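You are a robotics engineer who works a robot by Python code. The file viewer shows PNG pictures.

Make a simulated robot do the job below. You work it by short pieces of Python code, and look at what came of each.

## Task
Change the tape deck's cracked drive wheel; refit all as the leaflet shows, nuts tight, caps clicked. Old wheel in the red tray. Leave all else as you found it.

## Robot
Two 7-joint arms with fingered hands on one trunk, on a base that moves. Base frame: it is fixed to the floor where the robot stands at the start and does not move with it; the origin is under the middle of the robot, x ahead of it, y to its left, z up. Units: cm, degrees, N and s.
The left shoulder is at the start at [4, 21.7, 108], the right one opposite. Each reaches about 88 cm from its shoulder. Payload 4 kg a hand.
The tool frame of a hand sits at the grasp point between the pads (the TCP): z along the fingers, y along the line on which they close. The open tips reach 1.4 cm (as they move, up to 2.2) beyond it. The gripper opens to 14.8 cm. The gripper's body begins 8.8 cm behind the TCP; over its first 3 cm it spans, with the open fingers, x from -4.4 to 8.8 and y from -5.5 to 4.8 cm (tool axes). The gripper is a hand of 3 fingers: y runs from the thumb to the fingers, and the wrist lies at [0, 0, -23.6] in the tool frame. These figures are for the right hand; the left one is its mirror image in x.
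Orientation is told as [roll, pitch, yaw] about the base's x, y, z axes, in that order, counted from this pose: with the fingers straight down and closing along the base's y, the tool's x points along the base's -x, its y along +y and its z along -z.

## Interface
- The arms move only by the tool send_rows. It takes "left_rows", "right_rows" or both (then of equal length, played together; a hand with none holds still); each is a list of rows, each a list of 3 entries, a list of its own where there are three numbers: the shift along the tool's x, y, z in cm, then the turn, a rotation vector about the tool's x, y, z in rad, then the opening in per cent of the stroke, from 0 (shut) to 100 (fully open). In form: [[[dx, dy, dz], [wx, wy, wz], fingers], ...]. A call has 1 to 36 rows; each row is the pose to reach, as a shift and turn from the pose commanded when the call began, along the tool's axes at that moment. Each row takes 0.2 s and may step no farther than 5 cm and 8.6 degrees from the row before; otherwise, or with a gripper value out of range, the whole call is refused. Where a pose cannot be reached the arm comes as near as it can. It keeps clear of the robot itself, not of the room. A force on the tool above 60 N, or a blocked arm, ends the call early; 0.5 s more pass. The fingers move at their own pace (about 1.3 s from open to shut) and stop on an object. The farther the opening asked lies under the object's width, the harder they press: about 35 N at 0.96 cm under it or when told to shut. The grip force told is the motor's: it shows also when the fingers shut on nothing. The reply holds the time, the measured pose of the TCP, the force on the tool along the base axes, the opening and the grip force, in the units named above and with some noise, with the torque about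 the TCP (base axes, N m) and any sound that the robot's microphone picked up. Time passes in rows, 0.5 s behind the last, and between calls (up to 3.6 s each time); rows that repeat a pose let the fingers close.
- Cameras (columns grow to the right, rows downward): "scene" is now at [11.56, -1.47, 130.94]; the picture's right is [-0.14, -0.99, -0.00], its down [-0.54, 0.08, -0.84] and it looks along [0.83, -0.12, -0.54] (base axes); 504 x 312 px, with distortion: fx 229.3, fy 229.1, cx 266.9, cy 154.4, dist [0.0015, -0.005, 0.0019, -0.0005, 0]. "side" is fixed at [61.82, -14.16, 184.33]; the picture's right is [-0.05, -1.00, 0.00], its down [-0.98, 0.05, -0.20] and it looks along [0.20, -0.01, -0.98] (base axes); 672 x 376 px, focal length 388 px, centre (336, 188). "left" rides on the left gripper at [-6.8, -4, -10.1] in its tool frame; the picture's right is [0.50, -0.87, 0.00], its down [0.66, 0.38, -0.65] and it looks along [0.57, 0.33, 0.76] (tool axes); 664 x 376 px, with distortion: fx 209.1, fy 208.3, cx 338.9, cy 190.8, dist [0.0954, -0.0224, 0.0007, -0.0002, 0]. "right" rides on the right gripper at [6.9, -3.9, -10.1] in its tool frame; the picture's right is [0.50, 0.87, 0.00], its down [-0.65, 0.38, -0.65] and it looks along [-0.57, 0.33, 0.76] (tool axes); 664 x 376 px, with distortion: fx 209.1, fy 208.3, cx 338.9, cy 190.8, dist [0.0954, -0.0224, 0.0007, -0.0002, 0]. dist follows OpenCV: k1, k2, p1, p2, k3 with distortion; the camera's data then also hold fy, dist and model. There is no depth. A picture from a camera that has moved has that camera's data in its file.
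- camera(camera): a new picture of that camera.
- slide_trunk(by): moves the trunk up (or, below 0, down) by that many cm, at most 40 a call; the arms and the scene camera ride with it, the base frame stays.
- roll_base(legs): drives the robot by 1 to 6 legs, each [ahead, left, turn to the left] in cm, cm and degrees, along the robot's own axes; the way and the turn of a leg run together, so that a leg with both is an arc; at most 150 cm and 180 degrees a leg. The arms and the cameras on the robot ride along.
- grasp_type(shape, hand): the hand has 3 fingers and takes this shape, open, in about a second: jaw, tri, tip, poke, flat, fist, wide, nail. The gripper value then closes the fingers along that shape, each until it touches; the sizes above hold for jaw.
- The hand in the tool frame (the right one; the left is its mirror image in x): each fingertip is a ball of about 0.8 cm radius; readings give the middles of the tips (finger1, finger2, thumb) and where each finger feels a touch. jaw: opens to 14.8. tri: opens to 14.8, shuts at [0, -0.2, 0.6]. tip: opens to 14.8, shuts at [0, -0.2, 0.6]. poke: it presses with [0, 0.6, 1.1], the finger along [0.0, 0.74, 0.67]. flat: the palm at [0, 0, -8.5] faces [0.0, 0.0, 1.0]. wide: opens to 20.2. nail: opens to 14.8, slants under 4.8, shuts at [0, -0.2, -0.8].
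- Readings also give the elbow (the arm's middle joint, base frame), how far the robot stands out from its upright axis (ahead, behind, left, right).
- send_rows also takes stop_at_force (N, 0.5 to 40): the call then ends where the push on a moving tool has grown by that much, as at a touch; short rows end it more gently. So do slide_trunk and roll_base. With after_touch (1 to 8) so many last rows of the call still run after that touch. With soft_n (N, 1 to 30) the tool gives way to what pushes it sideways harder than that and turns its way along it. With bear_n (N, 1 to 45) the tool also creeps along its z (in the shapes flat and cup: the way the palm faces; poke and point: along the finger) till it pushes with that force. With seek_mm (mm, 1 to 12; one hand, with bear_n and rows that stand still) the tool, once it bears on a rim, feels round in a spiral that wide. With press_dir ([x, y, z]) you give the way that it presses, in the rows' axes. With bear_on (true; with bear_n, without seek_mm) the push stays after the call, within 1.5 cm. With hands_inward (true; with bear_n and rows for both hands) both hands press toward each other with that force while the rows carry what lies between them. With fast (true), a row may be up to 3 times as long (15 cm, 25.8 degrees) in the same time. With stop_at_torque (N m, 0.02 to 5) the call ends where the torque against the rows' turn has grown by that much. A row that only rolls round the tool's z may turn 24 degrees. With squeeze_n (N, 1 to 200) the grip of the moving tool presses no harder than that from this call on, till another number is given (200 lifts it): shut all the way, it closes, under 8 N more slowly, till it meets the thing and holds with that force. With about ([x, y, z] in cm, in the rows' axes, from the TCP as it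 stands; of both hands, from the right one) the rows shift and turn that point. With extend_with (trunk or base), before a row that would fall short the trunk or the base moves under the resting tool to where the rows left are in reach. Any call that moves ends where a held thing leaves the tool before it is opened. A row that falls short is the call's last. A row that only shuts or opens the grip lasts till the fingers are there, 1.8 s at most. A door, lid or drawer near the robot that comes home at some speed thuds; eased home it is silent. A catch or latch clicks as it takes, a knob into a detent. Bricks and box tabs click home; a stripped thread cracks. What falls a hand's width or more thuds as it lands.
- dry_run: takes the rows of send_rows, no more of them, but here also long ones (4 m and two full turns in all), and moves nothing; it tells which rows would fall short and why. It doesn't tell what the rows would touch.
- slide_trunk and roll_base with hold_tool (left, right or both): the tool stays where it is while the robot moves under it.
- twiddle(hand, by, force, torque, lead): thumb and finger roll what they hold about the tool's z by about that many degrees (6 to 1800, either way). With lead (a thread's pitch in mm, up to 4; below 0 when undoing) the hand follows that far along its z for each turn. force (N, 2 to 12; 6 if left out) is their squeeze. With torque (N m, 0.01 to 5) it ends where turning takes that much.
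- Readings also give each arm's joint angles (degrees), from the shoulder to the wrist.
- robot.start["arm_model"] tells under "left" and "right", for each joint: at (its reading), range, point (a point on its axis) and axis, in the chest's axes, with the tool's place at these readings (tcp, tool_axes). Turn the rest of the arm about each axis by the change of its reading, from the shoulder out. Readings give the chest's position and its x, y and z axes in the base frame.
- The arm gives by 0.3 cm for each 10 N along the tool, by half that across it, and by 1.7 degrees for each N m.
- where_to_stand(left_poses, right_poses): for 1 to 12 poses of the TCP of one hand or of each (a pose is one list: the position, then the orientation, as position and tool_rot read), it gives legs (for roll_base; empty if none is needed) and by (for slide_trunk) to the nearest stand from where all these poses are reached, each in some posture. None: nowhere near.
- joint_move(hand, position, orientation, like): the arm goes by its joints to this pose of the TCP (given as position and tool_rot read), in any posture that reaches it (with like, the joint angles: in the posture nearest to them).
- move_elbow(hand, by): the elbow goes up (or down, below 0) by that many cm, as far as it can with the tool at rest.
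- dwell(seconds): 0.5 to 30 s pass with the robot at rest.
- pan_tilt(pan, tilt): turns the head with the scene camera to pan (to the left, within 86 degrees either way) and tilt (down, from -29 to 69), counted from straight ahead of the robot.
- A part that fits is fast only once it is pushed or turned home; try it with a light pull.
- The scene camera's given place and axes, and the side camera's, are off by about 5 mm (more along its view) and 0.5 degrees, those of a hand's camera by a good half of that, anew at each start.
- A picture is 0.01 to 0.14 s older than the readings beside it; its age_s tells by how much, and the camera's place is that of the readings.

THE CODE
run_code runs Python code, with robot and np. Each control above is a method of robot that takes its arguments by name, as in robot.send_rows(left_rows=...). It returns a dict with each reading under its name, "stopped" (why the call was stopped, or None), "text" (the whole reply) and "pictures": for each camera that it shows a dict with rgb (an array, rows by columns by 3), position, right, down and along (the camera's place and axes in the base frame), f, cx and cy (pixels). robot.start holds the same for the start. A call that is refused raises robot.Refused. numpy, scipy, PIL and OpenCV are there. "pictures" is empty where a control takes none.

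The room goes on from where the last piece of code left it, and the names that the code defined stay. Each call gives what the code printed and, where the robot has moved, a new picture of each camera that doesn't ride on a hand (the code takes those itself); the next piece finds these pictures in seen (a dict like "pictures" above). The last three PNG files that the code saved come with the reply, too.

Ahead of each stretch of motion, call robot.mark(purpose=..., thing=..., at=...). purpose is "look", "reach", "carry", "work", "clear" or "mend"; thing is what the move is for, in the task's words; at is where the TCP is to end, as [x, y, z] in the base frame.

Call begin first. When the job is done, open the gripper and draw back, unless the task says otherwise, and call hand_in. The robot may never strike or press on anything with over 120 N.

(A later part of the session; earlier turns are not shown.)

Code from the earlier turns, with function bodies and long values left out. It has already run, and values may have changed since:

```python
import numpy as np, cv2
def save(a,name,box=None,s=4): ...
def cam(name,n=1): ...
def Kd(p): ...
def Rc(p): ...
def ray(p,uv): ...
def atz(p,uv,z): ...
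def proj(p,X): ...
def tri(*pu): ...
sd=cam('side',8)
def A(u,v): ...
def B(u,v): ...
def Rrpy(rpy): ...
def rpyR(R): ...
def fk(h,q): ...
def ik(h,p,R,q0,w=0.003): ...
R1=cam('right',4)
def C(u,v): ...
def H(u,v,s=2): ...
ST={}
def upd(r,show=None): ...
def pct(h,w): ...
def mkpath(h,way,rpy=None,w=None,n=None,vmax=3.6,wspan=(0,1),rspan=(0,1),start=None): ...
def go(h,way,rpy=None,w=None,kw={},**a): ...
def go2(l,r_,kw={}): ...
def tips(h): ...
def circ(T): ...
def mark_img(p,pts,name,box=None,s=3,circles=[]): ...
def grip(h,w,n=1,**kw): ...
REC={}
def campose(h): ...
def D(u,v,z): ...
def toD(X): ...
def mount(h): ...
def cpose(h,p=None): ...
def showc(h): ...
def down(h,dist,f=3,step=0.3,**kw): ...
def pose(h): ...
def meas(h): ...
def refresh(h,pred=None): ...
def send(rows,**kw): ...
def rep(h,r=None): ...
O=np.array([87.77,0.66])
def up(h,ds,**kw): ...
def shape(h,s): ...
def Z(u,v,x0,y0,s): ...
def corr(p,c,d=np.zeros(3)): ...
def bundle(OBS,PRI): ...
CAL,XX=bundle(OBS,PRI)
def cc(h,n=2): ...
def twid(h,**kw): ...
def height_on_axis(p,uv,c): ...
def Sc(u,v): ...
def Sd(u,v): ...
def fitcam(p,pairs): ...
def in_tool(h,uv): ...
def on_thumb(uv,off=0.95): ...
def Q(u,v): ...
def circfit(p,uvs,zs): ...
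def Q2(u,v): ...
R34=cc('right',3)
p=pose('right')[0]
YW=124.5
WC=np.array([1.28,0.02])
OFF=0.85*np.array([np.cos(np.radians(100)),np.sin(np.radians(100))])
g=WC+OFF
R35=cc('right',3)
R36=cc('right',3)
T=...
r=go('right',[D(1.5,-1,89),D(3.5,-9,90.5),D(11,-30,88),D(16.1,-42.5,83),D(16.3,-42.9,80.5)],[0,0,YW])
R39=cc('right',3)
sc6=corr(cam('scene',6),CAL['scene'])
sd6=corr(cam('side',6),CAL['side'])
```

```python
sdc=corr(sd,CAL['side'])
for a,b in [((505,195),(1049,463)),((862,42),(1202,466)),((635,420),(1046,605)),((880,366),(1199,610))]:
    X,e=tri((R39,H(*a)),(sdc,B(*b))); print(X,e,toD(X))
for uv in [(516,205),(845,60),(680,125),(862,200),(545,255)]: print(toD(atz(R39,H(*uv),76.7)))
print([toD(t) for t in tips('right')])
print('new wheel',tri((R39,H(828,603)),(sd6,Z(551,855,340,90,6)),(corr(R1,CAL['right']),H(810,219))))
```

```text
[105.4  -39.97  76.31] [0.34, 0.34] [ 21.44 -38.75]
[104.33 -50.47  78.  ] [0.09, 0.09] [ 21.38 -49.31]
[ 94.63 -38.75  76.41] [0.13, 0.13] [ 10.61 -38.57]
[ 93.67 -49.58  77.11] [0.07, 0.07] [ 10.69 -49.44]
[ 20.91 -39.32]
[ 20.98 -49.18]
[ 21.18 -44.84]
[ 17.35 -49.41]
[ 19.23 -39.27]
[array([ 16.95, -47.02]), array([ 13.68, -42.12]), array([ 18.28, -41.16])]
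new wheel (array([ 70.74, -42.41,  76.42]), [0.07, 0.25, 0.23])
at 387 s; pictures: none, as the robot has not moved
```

```python
p,R=pose('right'); tgt=D(16.3,-42.9,75.5)
rows=[[list(R.T@((tgt-p)*a)),[0,0,0],0] for a in (0.12,0.26,0.4,0.52,0.62,0.69,0.75,0.8,0.85,0.9,0.95,1.0)]
r=send({'right':rows},stop_at_force=2.5)
R40=cc('right',3); save(R40['rgb'],'a.png',None,2)
zc=pose('right')[0][2]
if zc<77.2:
    robot.mark(purpose='clear',thing='cracked drive wheel',at=list(D(14,-43,83)))
    r=send({'right':[[[0,0,0],[0,0,0],pct('right',7.4)]]})
    R41=cc('right',3); save(R41['rgb'],'b.png',None,2)
```

```text
right t 390.2 stop: stopped in row 12 (right hand): the force on the tool changed by as much as was asked; the commanded pose now lies on the row's line, as far along as the tool got p [99.82, -43.66, 76.1] F [-0.4, 0.3, -0.8] M [-0.01, 0.0, 0.02] w 4.7 g 12.3 tips [[3.68, 2.11, 0.57], [-2.21, 1.39, 0.49], [-0.01, -2.76, 0.64]] {'stopped in row 12 (right hand)': "the force on the tool changed by as much as was asked; the commanded pose now lies on the row's line, as far along as the tool got", 'touch': [[3.18, 1.78, 0.48], [-1.78, 1.15, 0.53], [0.24, -2.22, 0.56]]}
  est right [ 99.88 -43.71  76.12] [  0.13   0.18 124.24]
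right t 391.8 stop: None p [99.88, -43.54, 76.35] F [0.7, 1.1, 5.5] M [-0.12, 0.12, -0.08] w 7.59 g 0.1 tips [[4.73, 2.64, 0.57], [-3.91, 2.18, 0.57], [-0.09, -4.12, 0.63]] {'mean force': [0.51, 0.46, 1.8], 'touch': [[5.97, 3.49, -0.59], [-5.44, 3.31, -0.76], [-0.13, -5.12, -0.7]]}
  est right [ 99.88 -43.63  76.23] [  0.17   0.37 124.14]
at 392 s; pictures: scene, side, a.png, b.png
```

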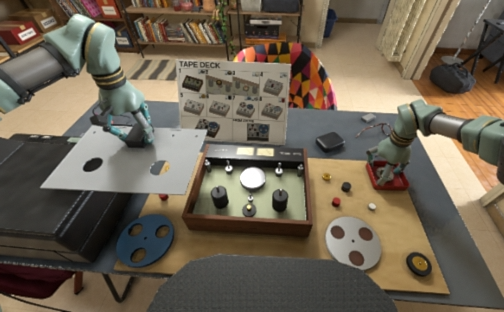

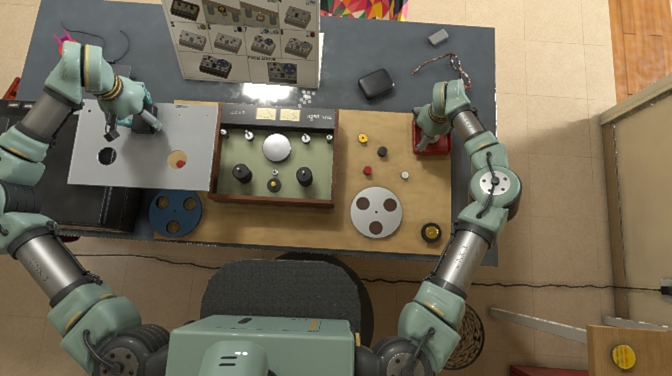

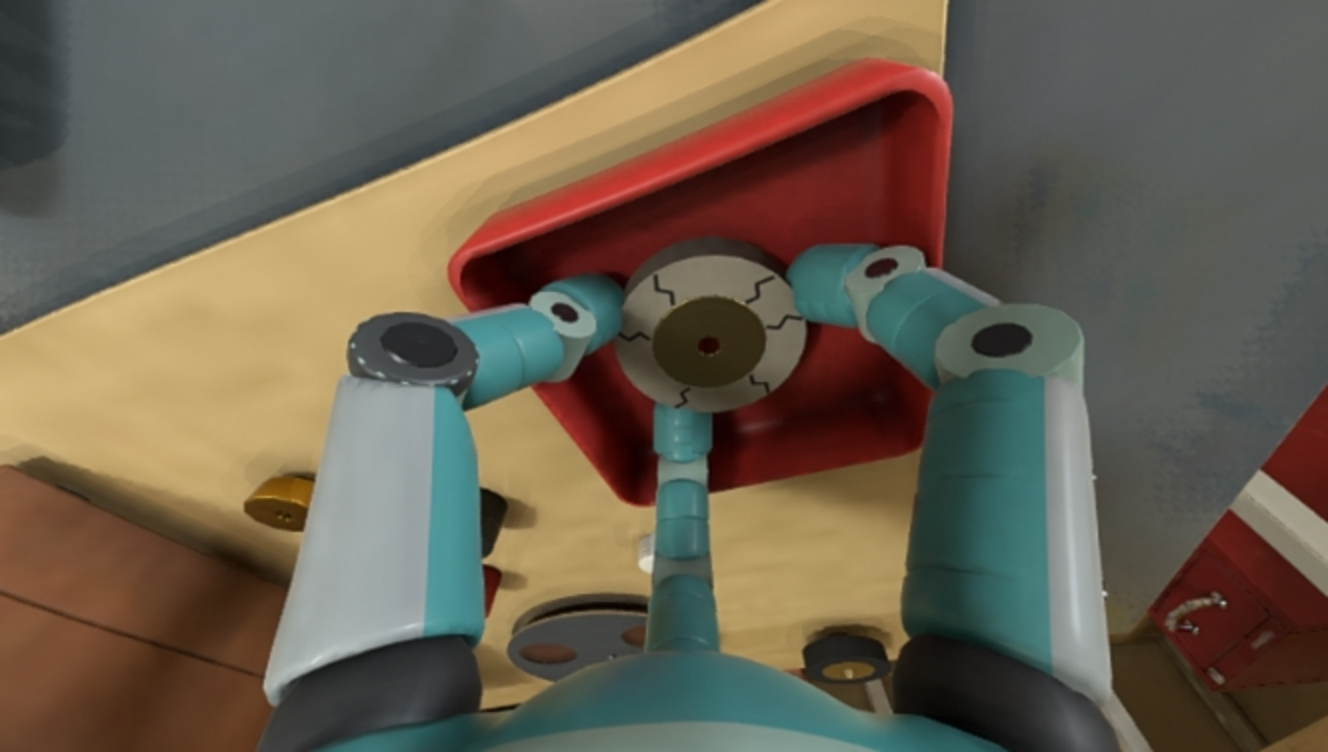

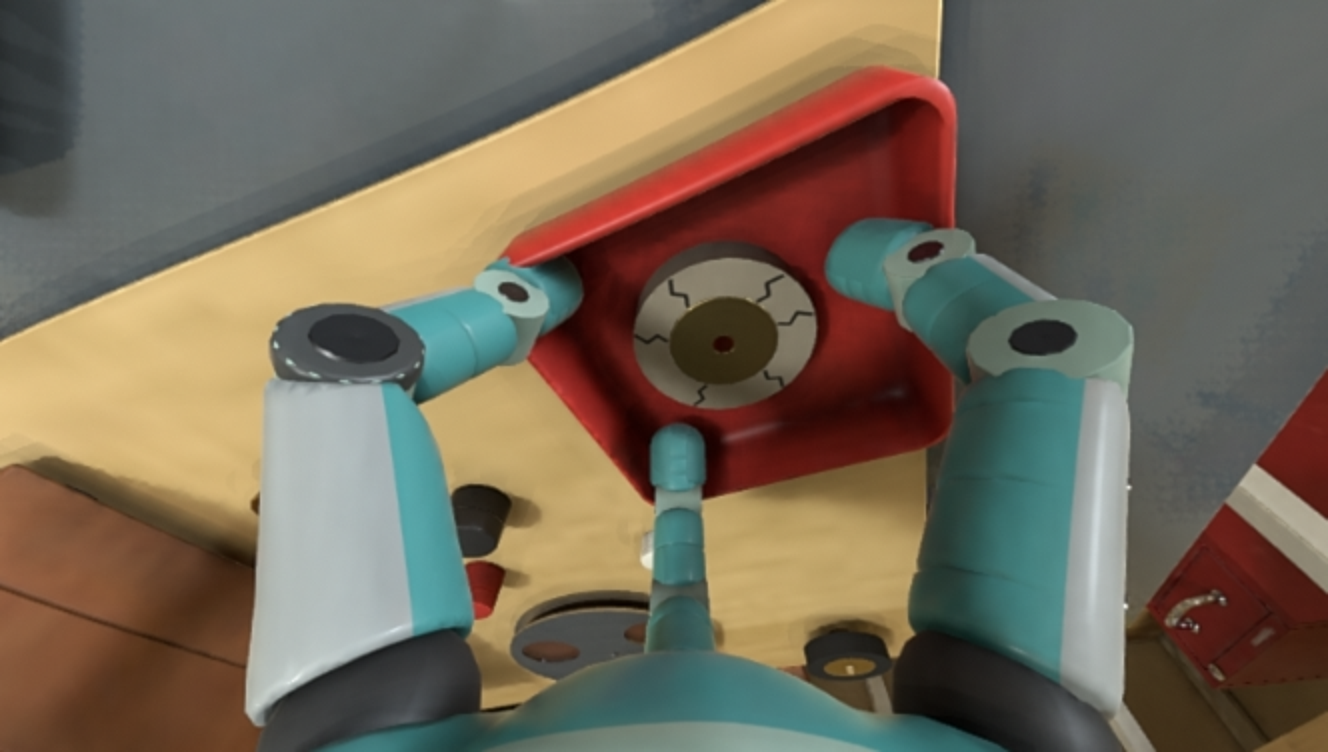

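```python
p=pose('right')[0]
r=go('right',[p+[0,0,4.5]],[0,0,YW],w=6.9,wspan=(0,0.3),n=5)
NW=np.array([70.74,-42.41]); OFFB=D(*OFF,0)[:2]-O
robot.mark(purpose='reach',thing='new drive wheel',at=[*(NW+OFFB),75.85])
r=go('right',[[92,-43,82],[75,-41.8,82],[*(NW+OFFB),79.3]],[0,0,YW],w=7.9,wspan=(0.1,0.6))
R42=cc('right',3); T=tips('right')
mark_img(R42,[[*NW,75.75]],'b.png',(200,20,480,260),4,circles=[([t[0],t[1],75.3],0.95) for t in T])
```

```text
right t 392.9 stop: stopped in row 4 (right hand): the held thing left the tool; the commanded pose is now the measured one p [99.79, -43.58, 77.19] F [-0.5, 0.1, 0.3] M [-0.02, 0.05, 0.0] w 6.71 g 0.1 tips [[3.71, 2.12, 0.57], [-3.57, 2.08, 0.65], [0.01, -4.21, 0.59]] {'stopped in row 4 (right hand)': 'the held thing left the tool; the commanded pose is now the measured one'}
  est right [ 99.82 -43.6   77.15] [  0.08  -0.2  124.77]
right t 396.7 stop: None p [70.78, -41.59, 79.43] F [0.4, -0.5, -0.5] M [0.04, -0.01, 0.01] w 7.82 g 0.1 tips [[4.08, 2.22, 0.57], [-4.06, 2.32, 0.66], [-0.03, -4.7, 0.63]] 
  est right [ 70.76 -41.58  79.4 ] [ -0.05   0.01 124.26]
at 397 s; pictures: scene, side, b.png
```

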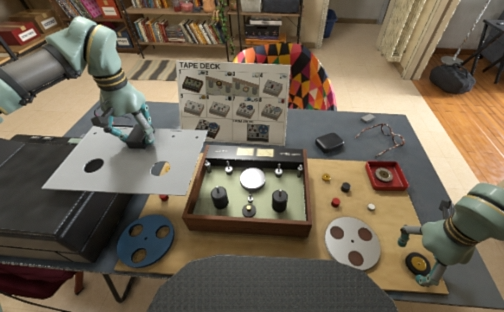

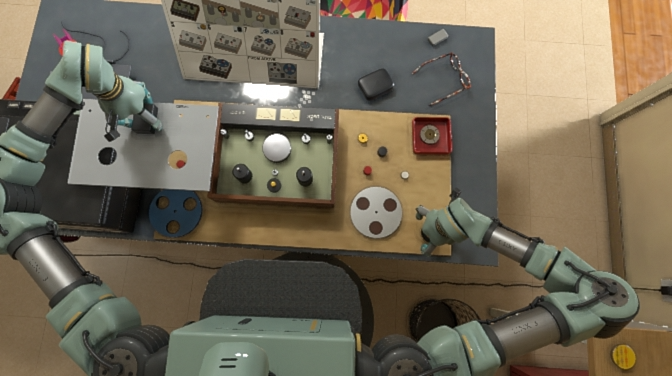

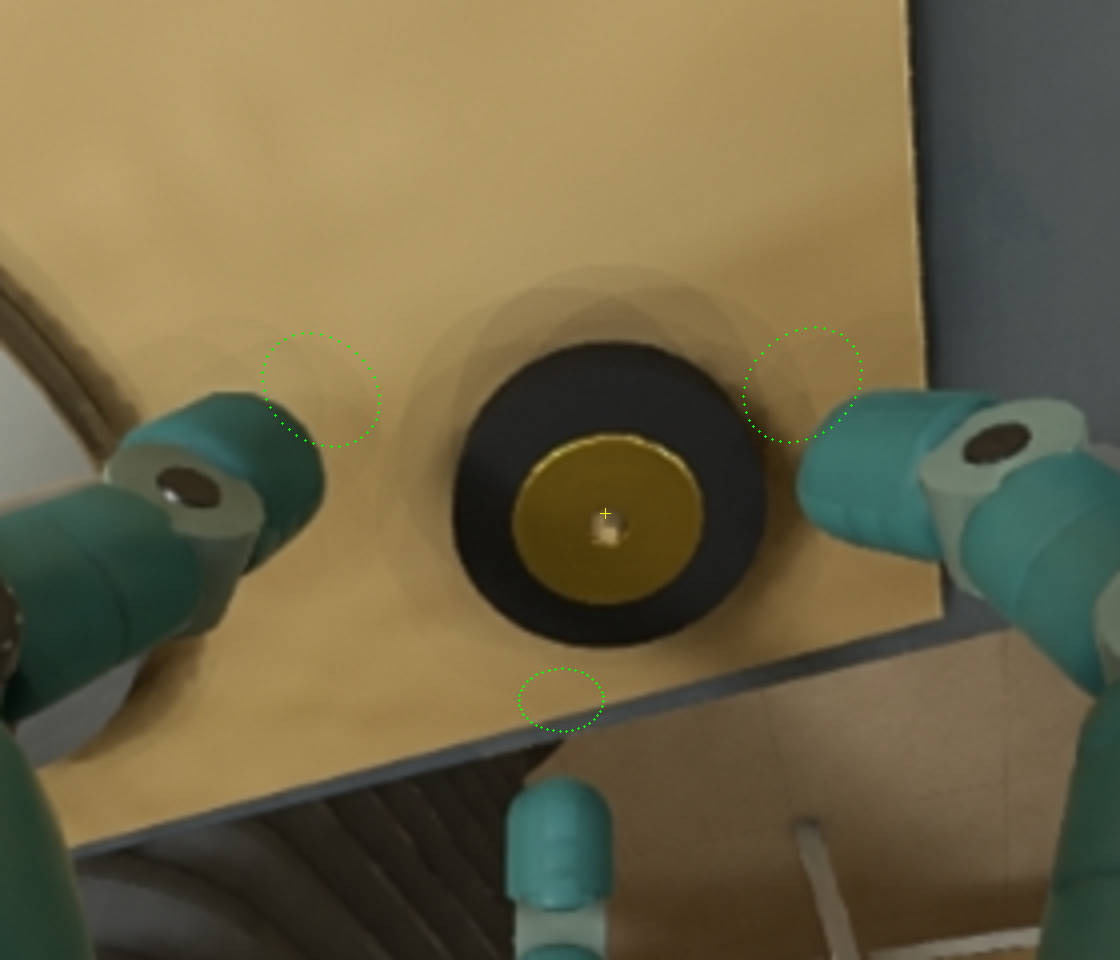

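```python
def Q3(u,v): return Z(u,v,200,20,4)
def Q4(u,v): return Z(u,v,200,40,4)
print('old hub R35'); circfit(R35,[Q3(504,508),Q3(695,508),Q3(599,424),Q3(599,593)],(80.6,80.9,81.2))
print('old rim R35'); circfit(R35,[Q3(438,500),Q3(762,490),Q3(599,351),Q3(599,641)],(80.6,80.9,81.2))
print('old hub R36'); circfit(R36,[Q4(501,522),Q4(728,518),Q4(615,432),Q4(612,613)],(80.6,80.9,81.2))
print('new hub'); circfit(R42,[Q3(514,520),Q3(704,518),Q3(609,436),Q3(608,604)],(75.4,75.7,76,76.3))
print('new rim'); circfit(R42,[Q3(453,515),Q3(768,505),Q3(608,647),Q3(500,607),Q3(720,607)],(75.4,75.7,76,76.3))
print('new bottom front',atz(R42,Q3(610,341),74.2))
print('old bottom front',[np.linalg.norm(atz(R36,Q4(620,312),z)[:2]-np.array([89.1,0.58])) for z in (79,79.3,79.6,79.9)])
```

```text
old hub R35
  z 80.6 c [88.9   0.55] [ 1.14 -0.  ] r 1.70
  z 80.9 c [89.06  0.49] [ 1.3  -0.04] r 1.66
  z 81.2 c [89.22  0.44] [ 1.47 -0.08] r 1.62
old rim R35
  z 80.6 c [88.9   0.56] [1.13 0.  ] r 2.86
  z 80.9 c [89.06  0.5 ] [ 1.3  -0.04] r 2.80
  z 81.2 c [89.22  0.44] [ 1.46 -0.08] r 2.74
old hub R36
  z 80.6 c [88.85  0.69] [1.07 0.14] r 1.71
  z 80.9 c [89.06  0.62] [1.28 0.09] r 1.67
  z 81.2 c [89.26  0.55] [1.5  0.04] r 1.62
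new hub
  z 75.4 c [ 70.26 -42.28] [-13.31 -44.42] r 1.79
  z 75.7 c [ 70.43 -42.34] [-13.14 -44.46] r 1.75
  z 76 c [ 70.59 -42.39] [-12.97 -44.5 ] r 1.71
  z 76.3 c [ 70.76 -42.45] [-12.8  -44.54] r 1.67
new rim
  z 75.4 c [ 70.27 -42.34] [-13.3  -44.48] r 2.93
  z 75.7 c [ 70.43 -42.39] [-13.13 -44.51] r 2.87
  z 76 c [ 70.6  -42.45] [-12.96 -44.55] r 2.81
  z 76.3 c [ 70.77 -42.5 ] [-12.79 -44.59] r 2.74
new bottom front [ 72.96 -43.52  74.2 ]
old bottom front [np.float64(2.46512200791906), np.float64(2.584945317225848), np.float64(2.7049736337711168), np.float64(2.8251808283672744)]
at 397 s; pictures: none, as the robot has not moved
```

```python
NW=np.array([70.62,-42.45])
r=go('right',[[*(NW+OFFB),76.2]],[0,0,YW],w=7.7,kw=dict(stop_at_force=3),n=5)
if r['stopped'] is None:
    r=grip('right',0,n=2,squeeze_n=12)
    T=tips('right'); print(T,circ(T))
    R43=cc('right',3); save(R43['rgb'],'a.png',(200,40,480,280),4)
    robot.mark(purpose='carry',thing='new drive wheel',at=list(REC['wheel']['p']))
    p=pose('right')[0]; q=REC['wheel']['p']
    r=go('right',[p+[0.3,0.3,4],[77,-31,87],[86,-11,91],q+[-0.1,-1,8.3],q+[0,0,4.2]],[0,0,YW])
    T=tips('right'); print(T,circ(T))
    R44=cc('right',4); save(R44['rgb'],'b.png',(200,40,480,280),4)
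```

```text
right t 398.5 stop: None p [70.64, -41.47, 76.03] F [-0.2, -0.5, 0.7] M [0.01, -0.04, -0.01] w 7.7 g 0.1 tips [[3.95, 2.32, 0.69], [-4.01, 2.31, 0.55], [-0.01, -4.59, 0.58]] 
  est right [ 70.59 -41.53  76.15] [ -0.12   0.02 124.24]
right t 400.5 stop: None p [70.65, -41.47, 76.03] F [0.7, 0.0, -0.1] M [0.0, 0.0, -0.02] w 4.71 g 11.7 tips [[3.56, 2.15, 0.61], [-2.36, 1.32, 0.46], [-0.04, -2.74, 0.39]] {'mean force': [0.05, 0.18, 0.1], 'touch': [[3.12, 1.94, 0.58], [-1.89, 1.34, 0.5], [0.13, -2.12, 0.46]]}
  est right [ 70.6  -41.51  76.13] [ -0.13   0.02 124.22]
[[ 70.83 -45.66  75.52]
 [ 68.19 -40.3   75.67]
 [ 72.85 -39.94  75.75]] (array([ 70.7, -42.4]), np.float64(3.2690433708619553))
right t 405.9 stop: None p [88.55, 1.7, 85.21] F [0.0, 0.4, -1.0] M [0.01, 0.0, 0.02] w 4.79 g 12.0 tips [[3.56, 2.15, 0.61], [-2.41, 1.4, 0.47], [-0.02, -2.64, 0.58]] {'touch': [[3.1, 1.8, 0.61], [-1.78, 1.36, 0.51], [0.13, -2.12, 0.52]]}
  est right [88.53  1.74 85.19] [  0.     0.01 124.7 ]
[[88.79 -2.41 84.58]
 [86.    2.92 84.72]
 [90.69  3.26 84.61]] (array([88.51,  0.84]), np.float64(3.259134204875775))
at 406 s; pictures: scene, side, a.png, b.png
```

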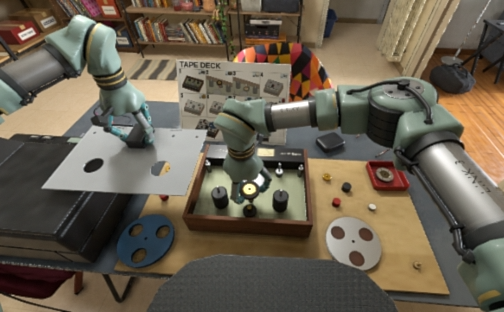

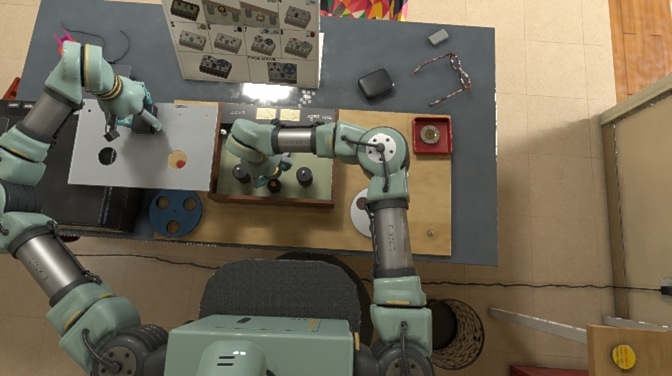

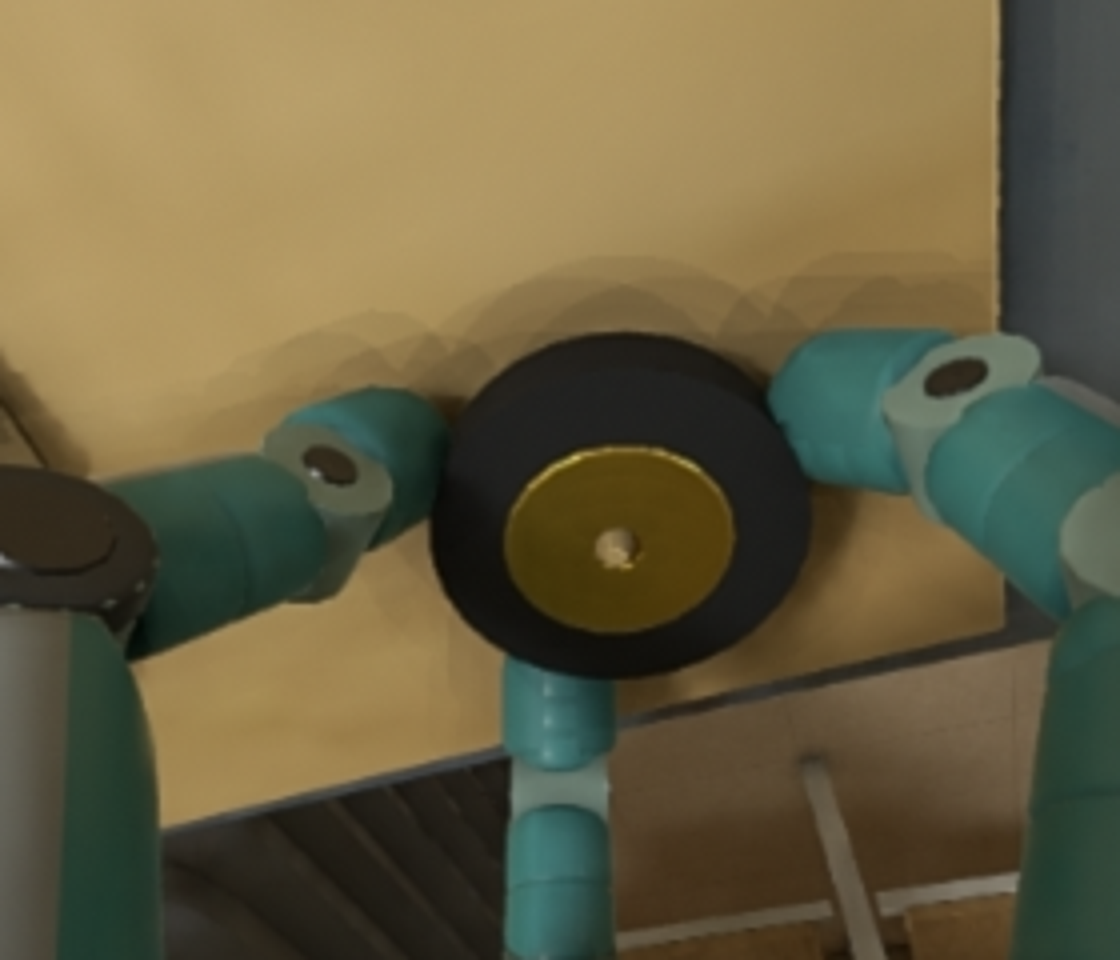

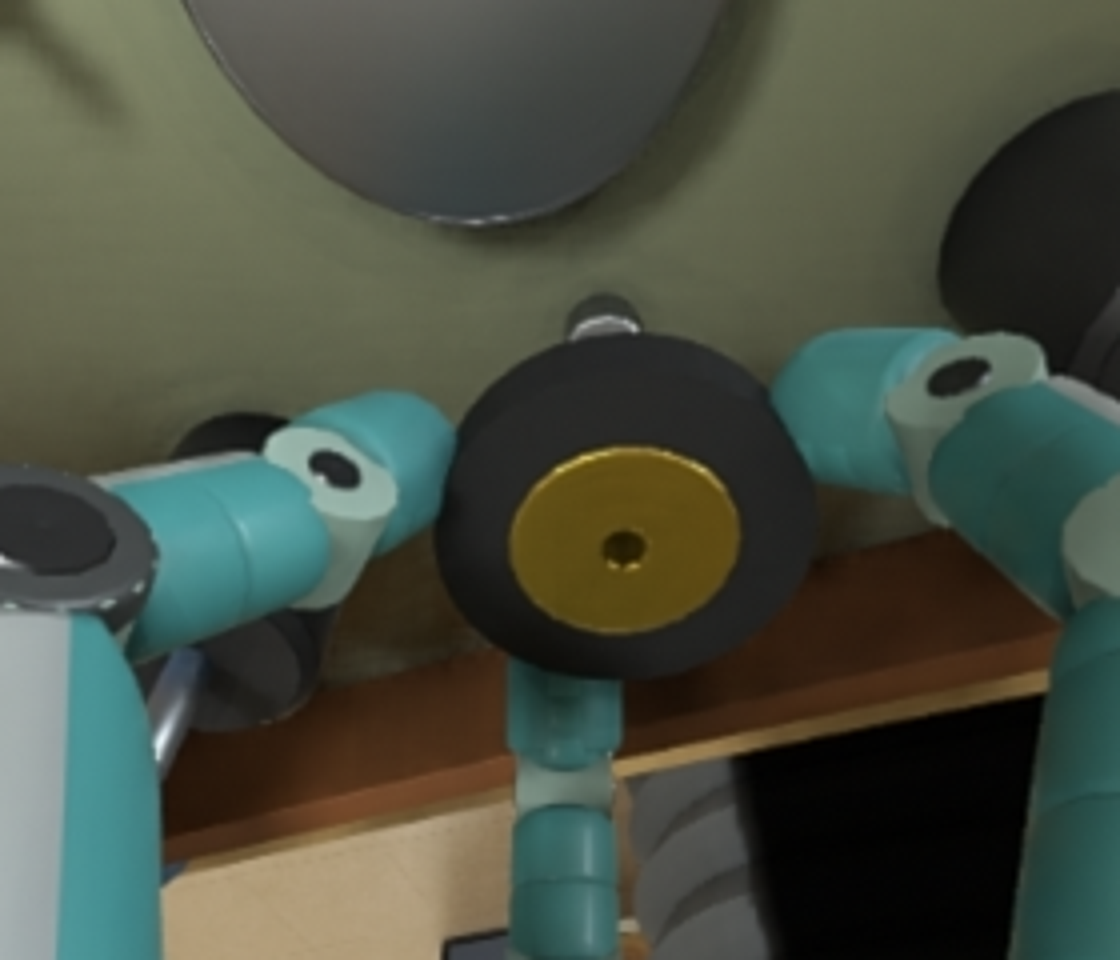

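```python
def toolc(h,t=None):
    t=np.array(t or ST[h+'_fingertips']); return circ(t)[0]
print('old',toolc('right',REC['wheel']['tips']),'new',toolc('right'))
def hub_in_tool(h,uvs,rad):
    # circle of known radius seen by the hand camera -> centre in the tool frame
    rs=[in_tool(h,uv) for uv in uvs]
    def at(z): return circ([o+v*(z-o[2])/v[2] for o,v in rs])
    from scipy.optimize import brentq
    z=brentq(lambda z:at(z)[1]-rad,-3,6); return np.r_[at(z)[0],z]
print(hub_in_tool('right',[Q4(508,523),Q4(735,520),Q4(621,430),Q4(620,613)],1.66),hub_in_tool('right',[Q4(511,541),Q4(740,538),Q4(625,447),Q4(624,633)],1.66))
AX=np.array([89.02,0.57])
Rt=Rrpy([0,0,YW]); c=toolc('right'); tgt=AX-(Rt@np.r_[c,0])[:2]; print(tgt)
r=go('right',[[*tgt,84.2]],[0,0,YW],n=3)
R45=cc('right',2)
p,R=pose('right')
rows=[[list(R.T@(np.r_[tgt,z]-p)),[0,0,0],0] for z in (83.95,83.7,83.45,83.2,82.9,82.5,82.1,81.7,81.35,81.1,80.9,80.7,80.5)]
r=send({'right':rows},stop_at_force=3.5)
R46=cc('right',3); save(R46['rgb'],'a.png',(200,40,480,280),4)
```

```text
old [0.8  0.43] new [0.73 0.53]
[0.96 0.43 0.25] [ 0.94  0.49 -0.15]
[89.04  1.47]
right t 406.9 stop: None p [89.25, 1.46, 84.35] F [-0.1, 0.4, -0.5] M [0.01, -0.01, -0.02] w 4.79 g 11.6 tips [[3.56, 2.15, 0.61], [-2.41, 1.4, 0.47], [-0.02, -2.64, 0.58]] {'touch': [[3.26, 1.84, 0.72], [-1.79, 1.3, 0.54], [0.13, -2.13, 0.49]]}
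  est right [89.19  1.43 84.26] [ -0.01   0.04 124.73]
right t 408.8 stop: stopped in row 7 (right hand): the force on the tool changed by as much as was asked; the commanded pose now lies on the row's line, as far along as the tool got p [89.04, 1.35, 82.77] F [-0.4, -0.1, -0.8] M [0.02, -0.01, 0.02] w 4.8 g 11.4 tips [[3.56, 2.15, 0.61], [-2.41, 1.4, 0.47], [-0.02, -2.64, 0.58]] {'stopped in row 7 (right hand)': "the force on the tool changed by as much as was asked; the commanded pose now lies on the row's line, as far along as the tool got", 'touch': [[3.18, 1.93, 0.64], [-1.75, 1.36, 0.52], [0.16, -2.04, 0.4]]}
  est right [89.14  1.39 82.81] [  0.     0.05 124.67]
at 409 s; pictures: scene, side, a.png
```

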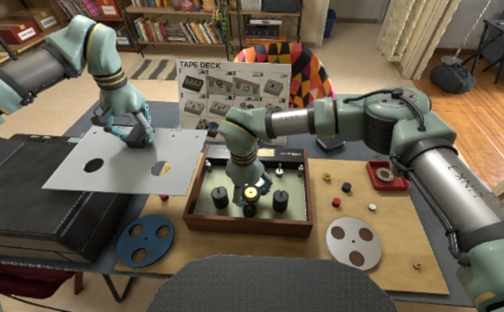

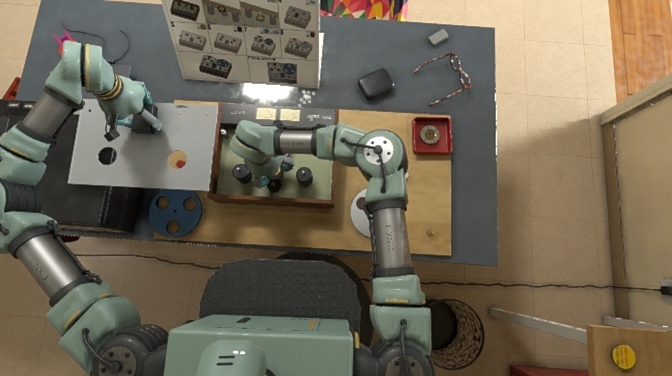

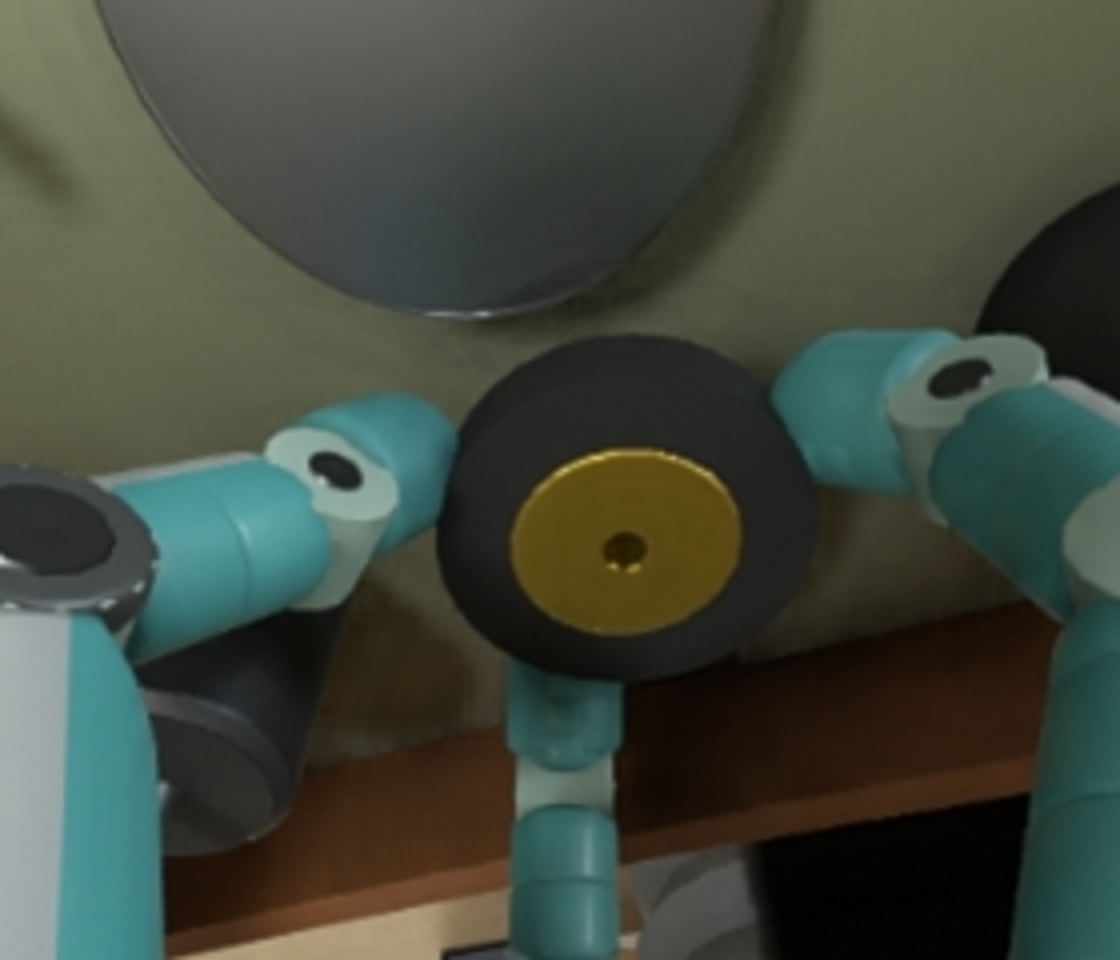

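```python
p,R=pose('right'); tgt=np.array([88.98,1.5])
rows=[[list(R.T@(np.r_[tgt,z]-p)),[0,0,0],0] for z in (82.9,82.85,82.7,82.5,82.3,82.0,81.7,81.4,81.15,80.95,80.75,80.55)]
r=send({'right':rows},stop_at_force=4.5)
R46=cc('right',3); save(R46['rgb'],'a.png',(200,40,480,280),4)
```

```text
right t 411.8 stop: stopped in row 12 (right hand): the force on the tool changed by as much as was asked; the commanded pose now lies on the row's line, as far along as the tool got p [88.86, 1.53, 80.95] F [2.0, -0.4, 0.3] M [-0.02, -0.01, 0.02] w 4.67 g 12.5 tips [[3.56, 2.15, 0.61], [-2.37, 1.41, 0.55], [-0.02, -2.64, 0.58]] {'stopped in row 12 (right hand)': "the force on the tool changed by as much as was asked; the commanded pose now lies on the row's line, as far along as the tool got", 'touch': [[3.2, 1.93, 0.62], [-1.8, 1.29, 0.59], [0.06, -2.09, 0.47]]}
  est right [88.87  1.56 80.95] [  0.02   0.01 124.72]
at 412 s; pictures: scene, side, a.png
```

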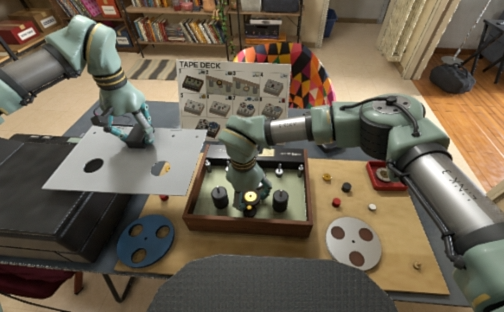

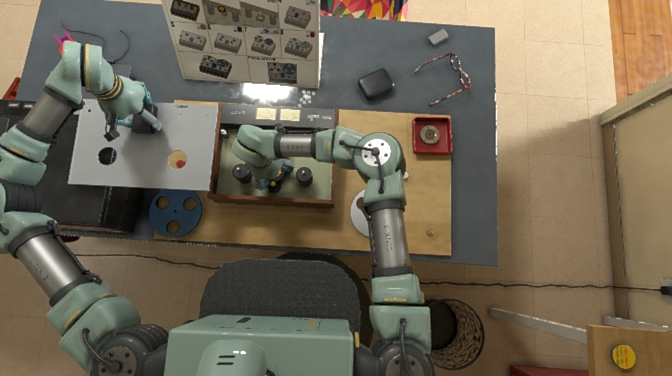

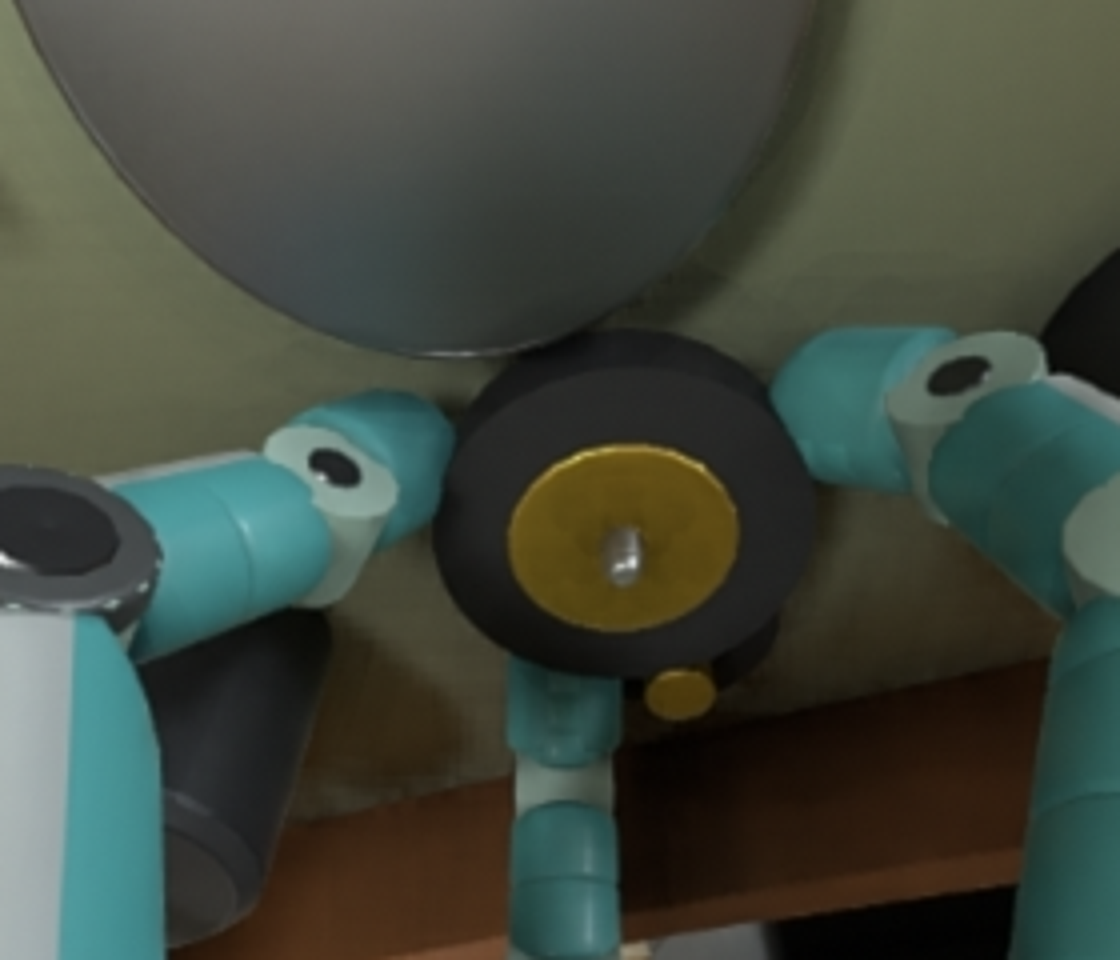

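```python
robot.mark(purpose='clear',thing='new drive wheel',at=list(D(1.5,-2,89)))
r=grip('right',7.0)
R47=cc('right',3); save(R47['rgb'],'a.png',(200,40,480,280),4)
p=pose('right')[0]
r=go('right',[p+[0,0,4],D(1.5,-1,88.8),D(2.2,-12,90),D(3.2,-30,86)],[0,0,121.5])
assert r['stopped'] is None
robot.mark(purpose='reach',thing='white cap',at=[87.6,-36.55,74.1])
shape('right','nail')
r=go('right',[[87.6,-36,81],[87.6,-36.55,77.2]],[0,0,121.5],w=3.3,wspan=(0,0.3),n=9)
R48=cc('right',3); mark_img(R48,[[87.6,-36.55,75.35]],'b.png',(200,40,480,280),4)
```

```text
right t 413.4 stop: None p [88.82, 1.66, 80.98] F [-0.6, -0.9, -0.2] M [0.0, -0.03, 0.01] w 7.1 g 0.0 tips [[3.83, 2.12, 0.61], [-3.83, 2.17, 0.61], [0.06, -4.27, 0.59]] {'mean force': [0.8, -0.14, 0.11], 'touch': [[3.15, 1.92, 0.61], None, None]}
  est right [88.84  1.59 80.97] [  0.     0.13 124.67]
right t 417.6 stop: None p [88.05, -29.51, 85.97] F [-0.7, -0.6, 0.3] M [0.0, -0.01, -0.02] w 6.98 g 0.0 tips [[3.66, 2.11, 0.64], [-3.76, 2.09, 0.6], [0.06, -4.27, 0.59]] 
  est right [ 88.11 -29.54  86.07] [  0.32  -0.04 121.3 ]
right t 418.5 stop: None p [88.06, -29.49, 85.96] F [-0.3, 0.4, 0.5] M [0.0, -0.02, 0.03] w 14.46 g 0.0 tips [[7.02, 4.13, 0.66], [-6.98, 4.12, 0.65], [-0.05, -8.05, 0.78]] 
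right t 420.9 stop: None p [87.57, -36.52, 77.39] F [0.5, -1.1, 1.0] M [-0.03, 0.02, -0.02] w 4.25 g 0.1 tips [[2.1, 1.34, -0.82], [-2.19, 1.24, -0.74], [-0.02, -2.58, -0.78]] 
  est right [ 87.62 -36.52  77.29] [ -0.04   0.2  121.32]
at 421 s; pictures: scene, side, a.png, b.png
```

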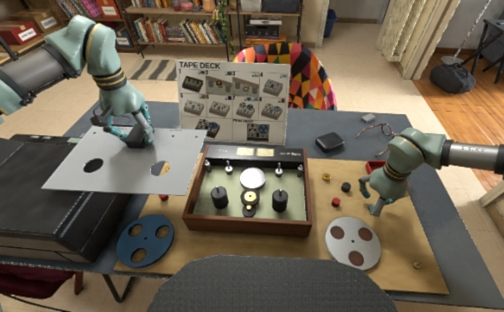

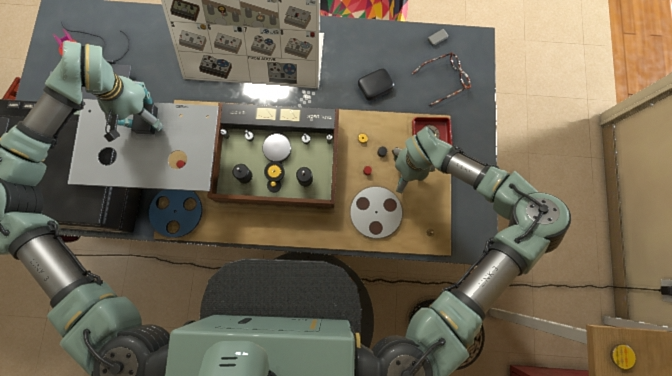

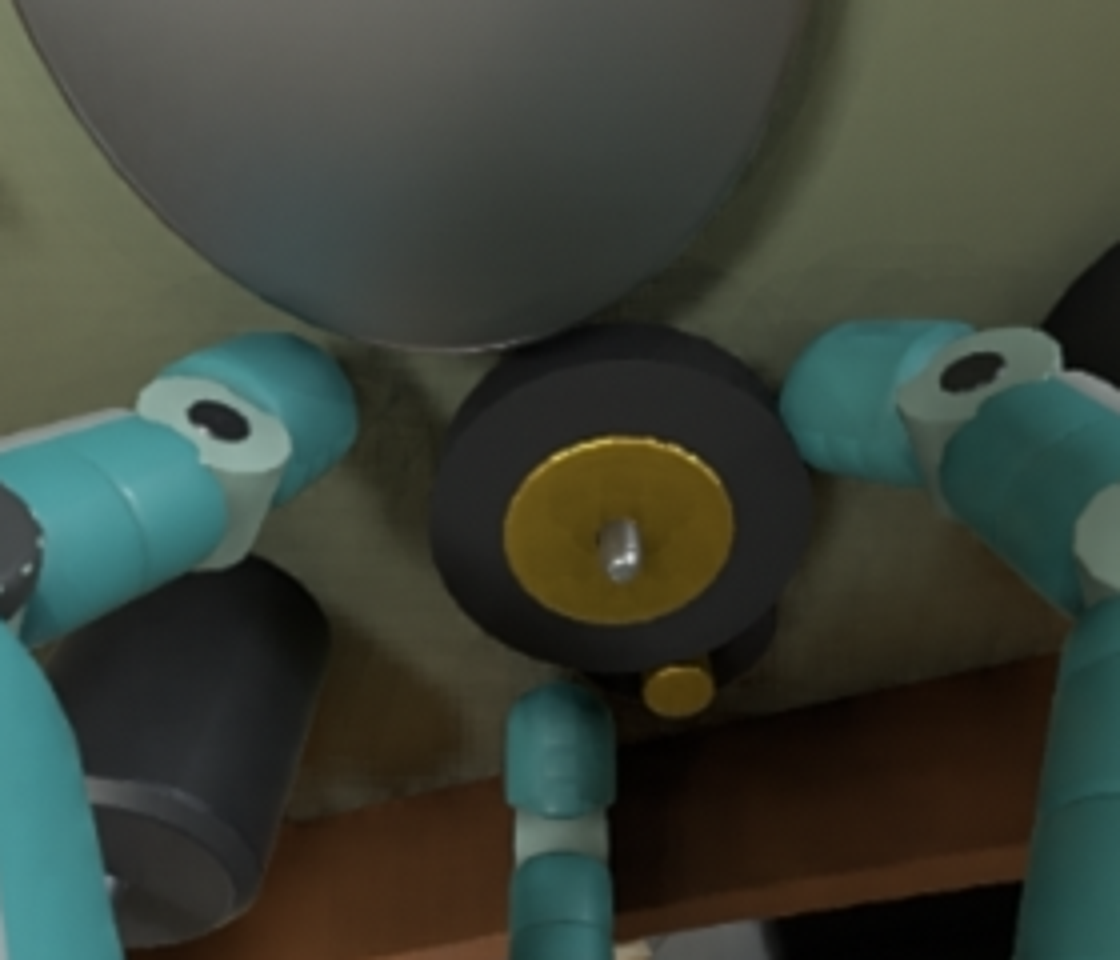

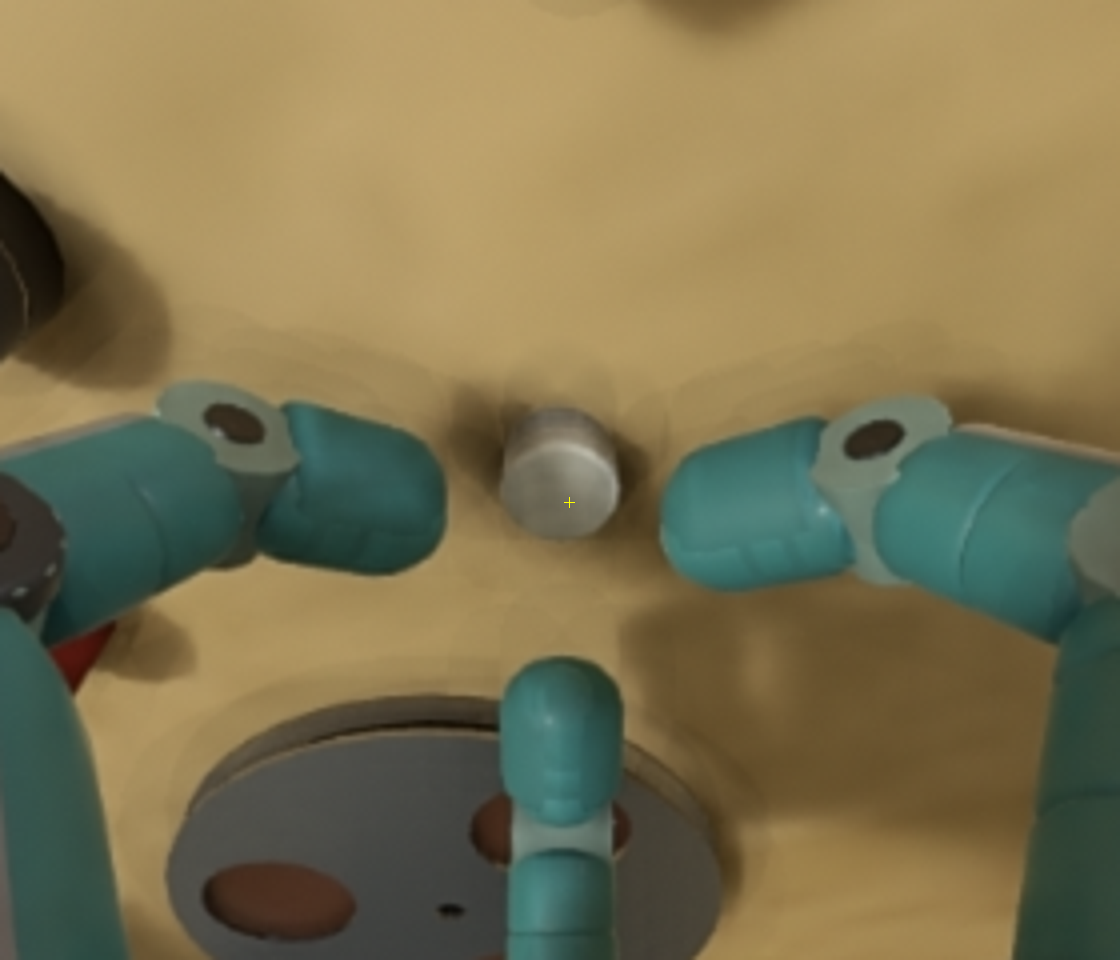

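```python
X=atz(R48,Q4(561,492),75.3); print(X)
r=go('right',[[87.8,-36.45,74.22]],[0,0,121.5],kw=dict(stop_at_force=3),n=6)
r=grip('right',0,n=2,squeeze_n=16)
T=tips('right'); print(T,circ(T),toolc('right'))
R49=cc('right',3); save(R49['rgb'],'a.png',(200,40,480,280),4)
robot.mark(purpose='carry',thing='white cap',at=[89.02,0.57,81.1])
p=pose('right')[0]
r=go('right',[p+[0,0.3,5],D(3,-26,86.5),D(2,-10,90),[89.0,-0.5,88.3],[89.02,0.57,84.6]],[0,0,121.5],vmax=3.2)
T=tips('right'); print(T,circ(T),toolc('right'))
R50=cc('right',4); mark_img(R50,[[*AX,81.05],[*AX,81.8]],'b.png',(200,40,480,280),4)
```

```text
[ 87.82 -36.51  75.3 ]
right t 422.7 stop: None p [87.86, -36.49, 74.23] F [0.5, 1.0, 0.2] M [-0.02, -0.01, -0.01] w 3.35 g 0.1 tips [[2.09, 1.26, -0.77], [-2.11, 1.18, -0.85], [0.01, -2.45, -0.79]] 
  est right [ 87.82 -36.48  74.27] [  0.1    0.13 121.78]
right t 424.3 stop: None p [87.84, -36.49, 74.22] F [-0.7, 0.4, -0.3] M [-0.02, -0.03, 0.03] w 1.7 g 15.7 tips [[1.3, 0.64, -0.95], [-1.22, 0.71, -0.9], [0.03, -1.48, -0.97]] {'mean force': [0.0, 0.17, 0.26], 'touch': [[0.91, 0.42, -0.87], [-0.78, 0.47, -0.85], [-0.06, -0.98, -1.16]]}
  est right [ 87.82 -36.49  74.28] [  0.04   0.13 121.78]
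[[ 87.96 -37.93  75.23]
 [ 86.57 -35.82  75.18]
 [ 89.09 -35.73  75.25]] (array([ 87.86, -36.48]), np.float64(1.446214551637363)) [ 0.02 -0.03]
right t 429.1 stop: None p [88.99, 0.58, 84.76] F [-0.6, 0.9, 0.8] M [0.01, -0.04, -0.01] w 1.68 g 15.9 tips [[1.17, 0.58, -0.98], [-1.19, 0.56, -1.05], [-0.02, -1.61, -0.89]] {'touch': [[0.94, 0.28, -1.11], [-0.83, 0.29, -1.08], [0.0, -1.18, -1.01]]}
  est right [89.02  0.58 84.72] [ -0.13  -0.2  121.72]
[[89.14 -0.72 85.7 ]
 [87.92  1.29 85.78]
 [90.38  1.44 85.62]] (array([89.19,  0.68]), np.float64(1.4094584084003832)) [-0.  -0.2]
at 429 s; pictures: scene, side, a.png, b.png
```

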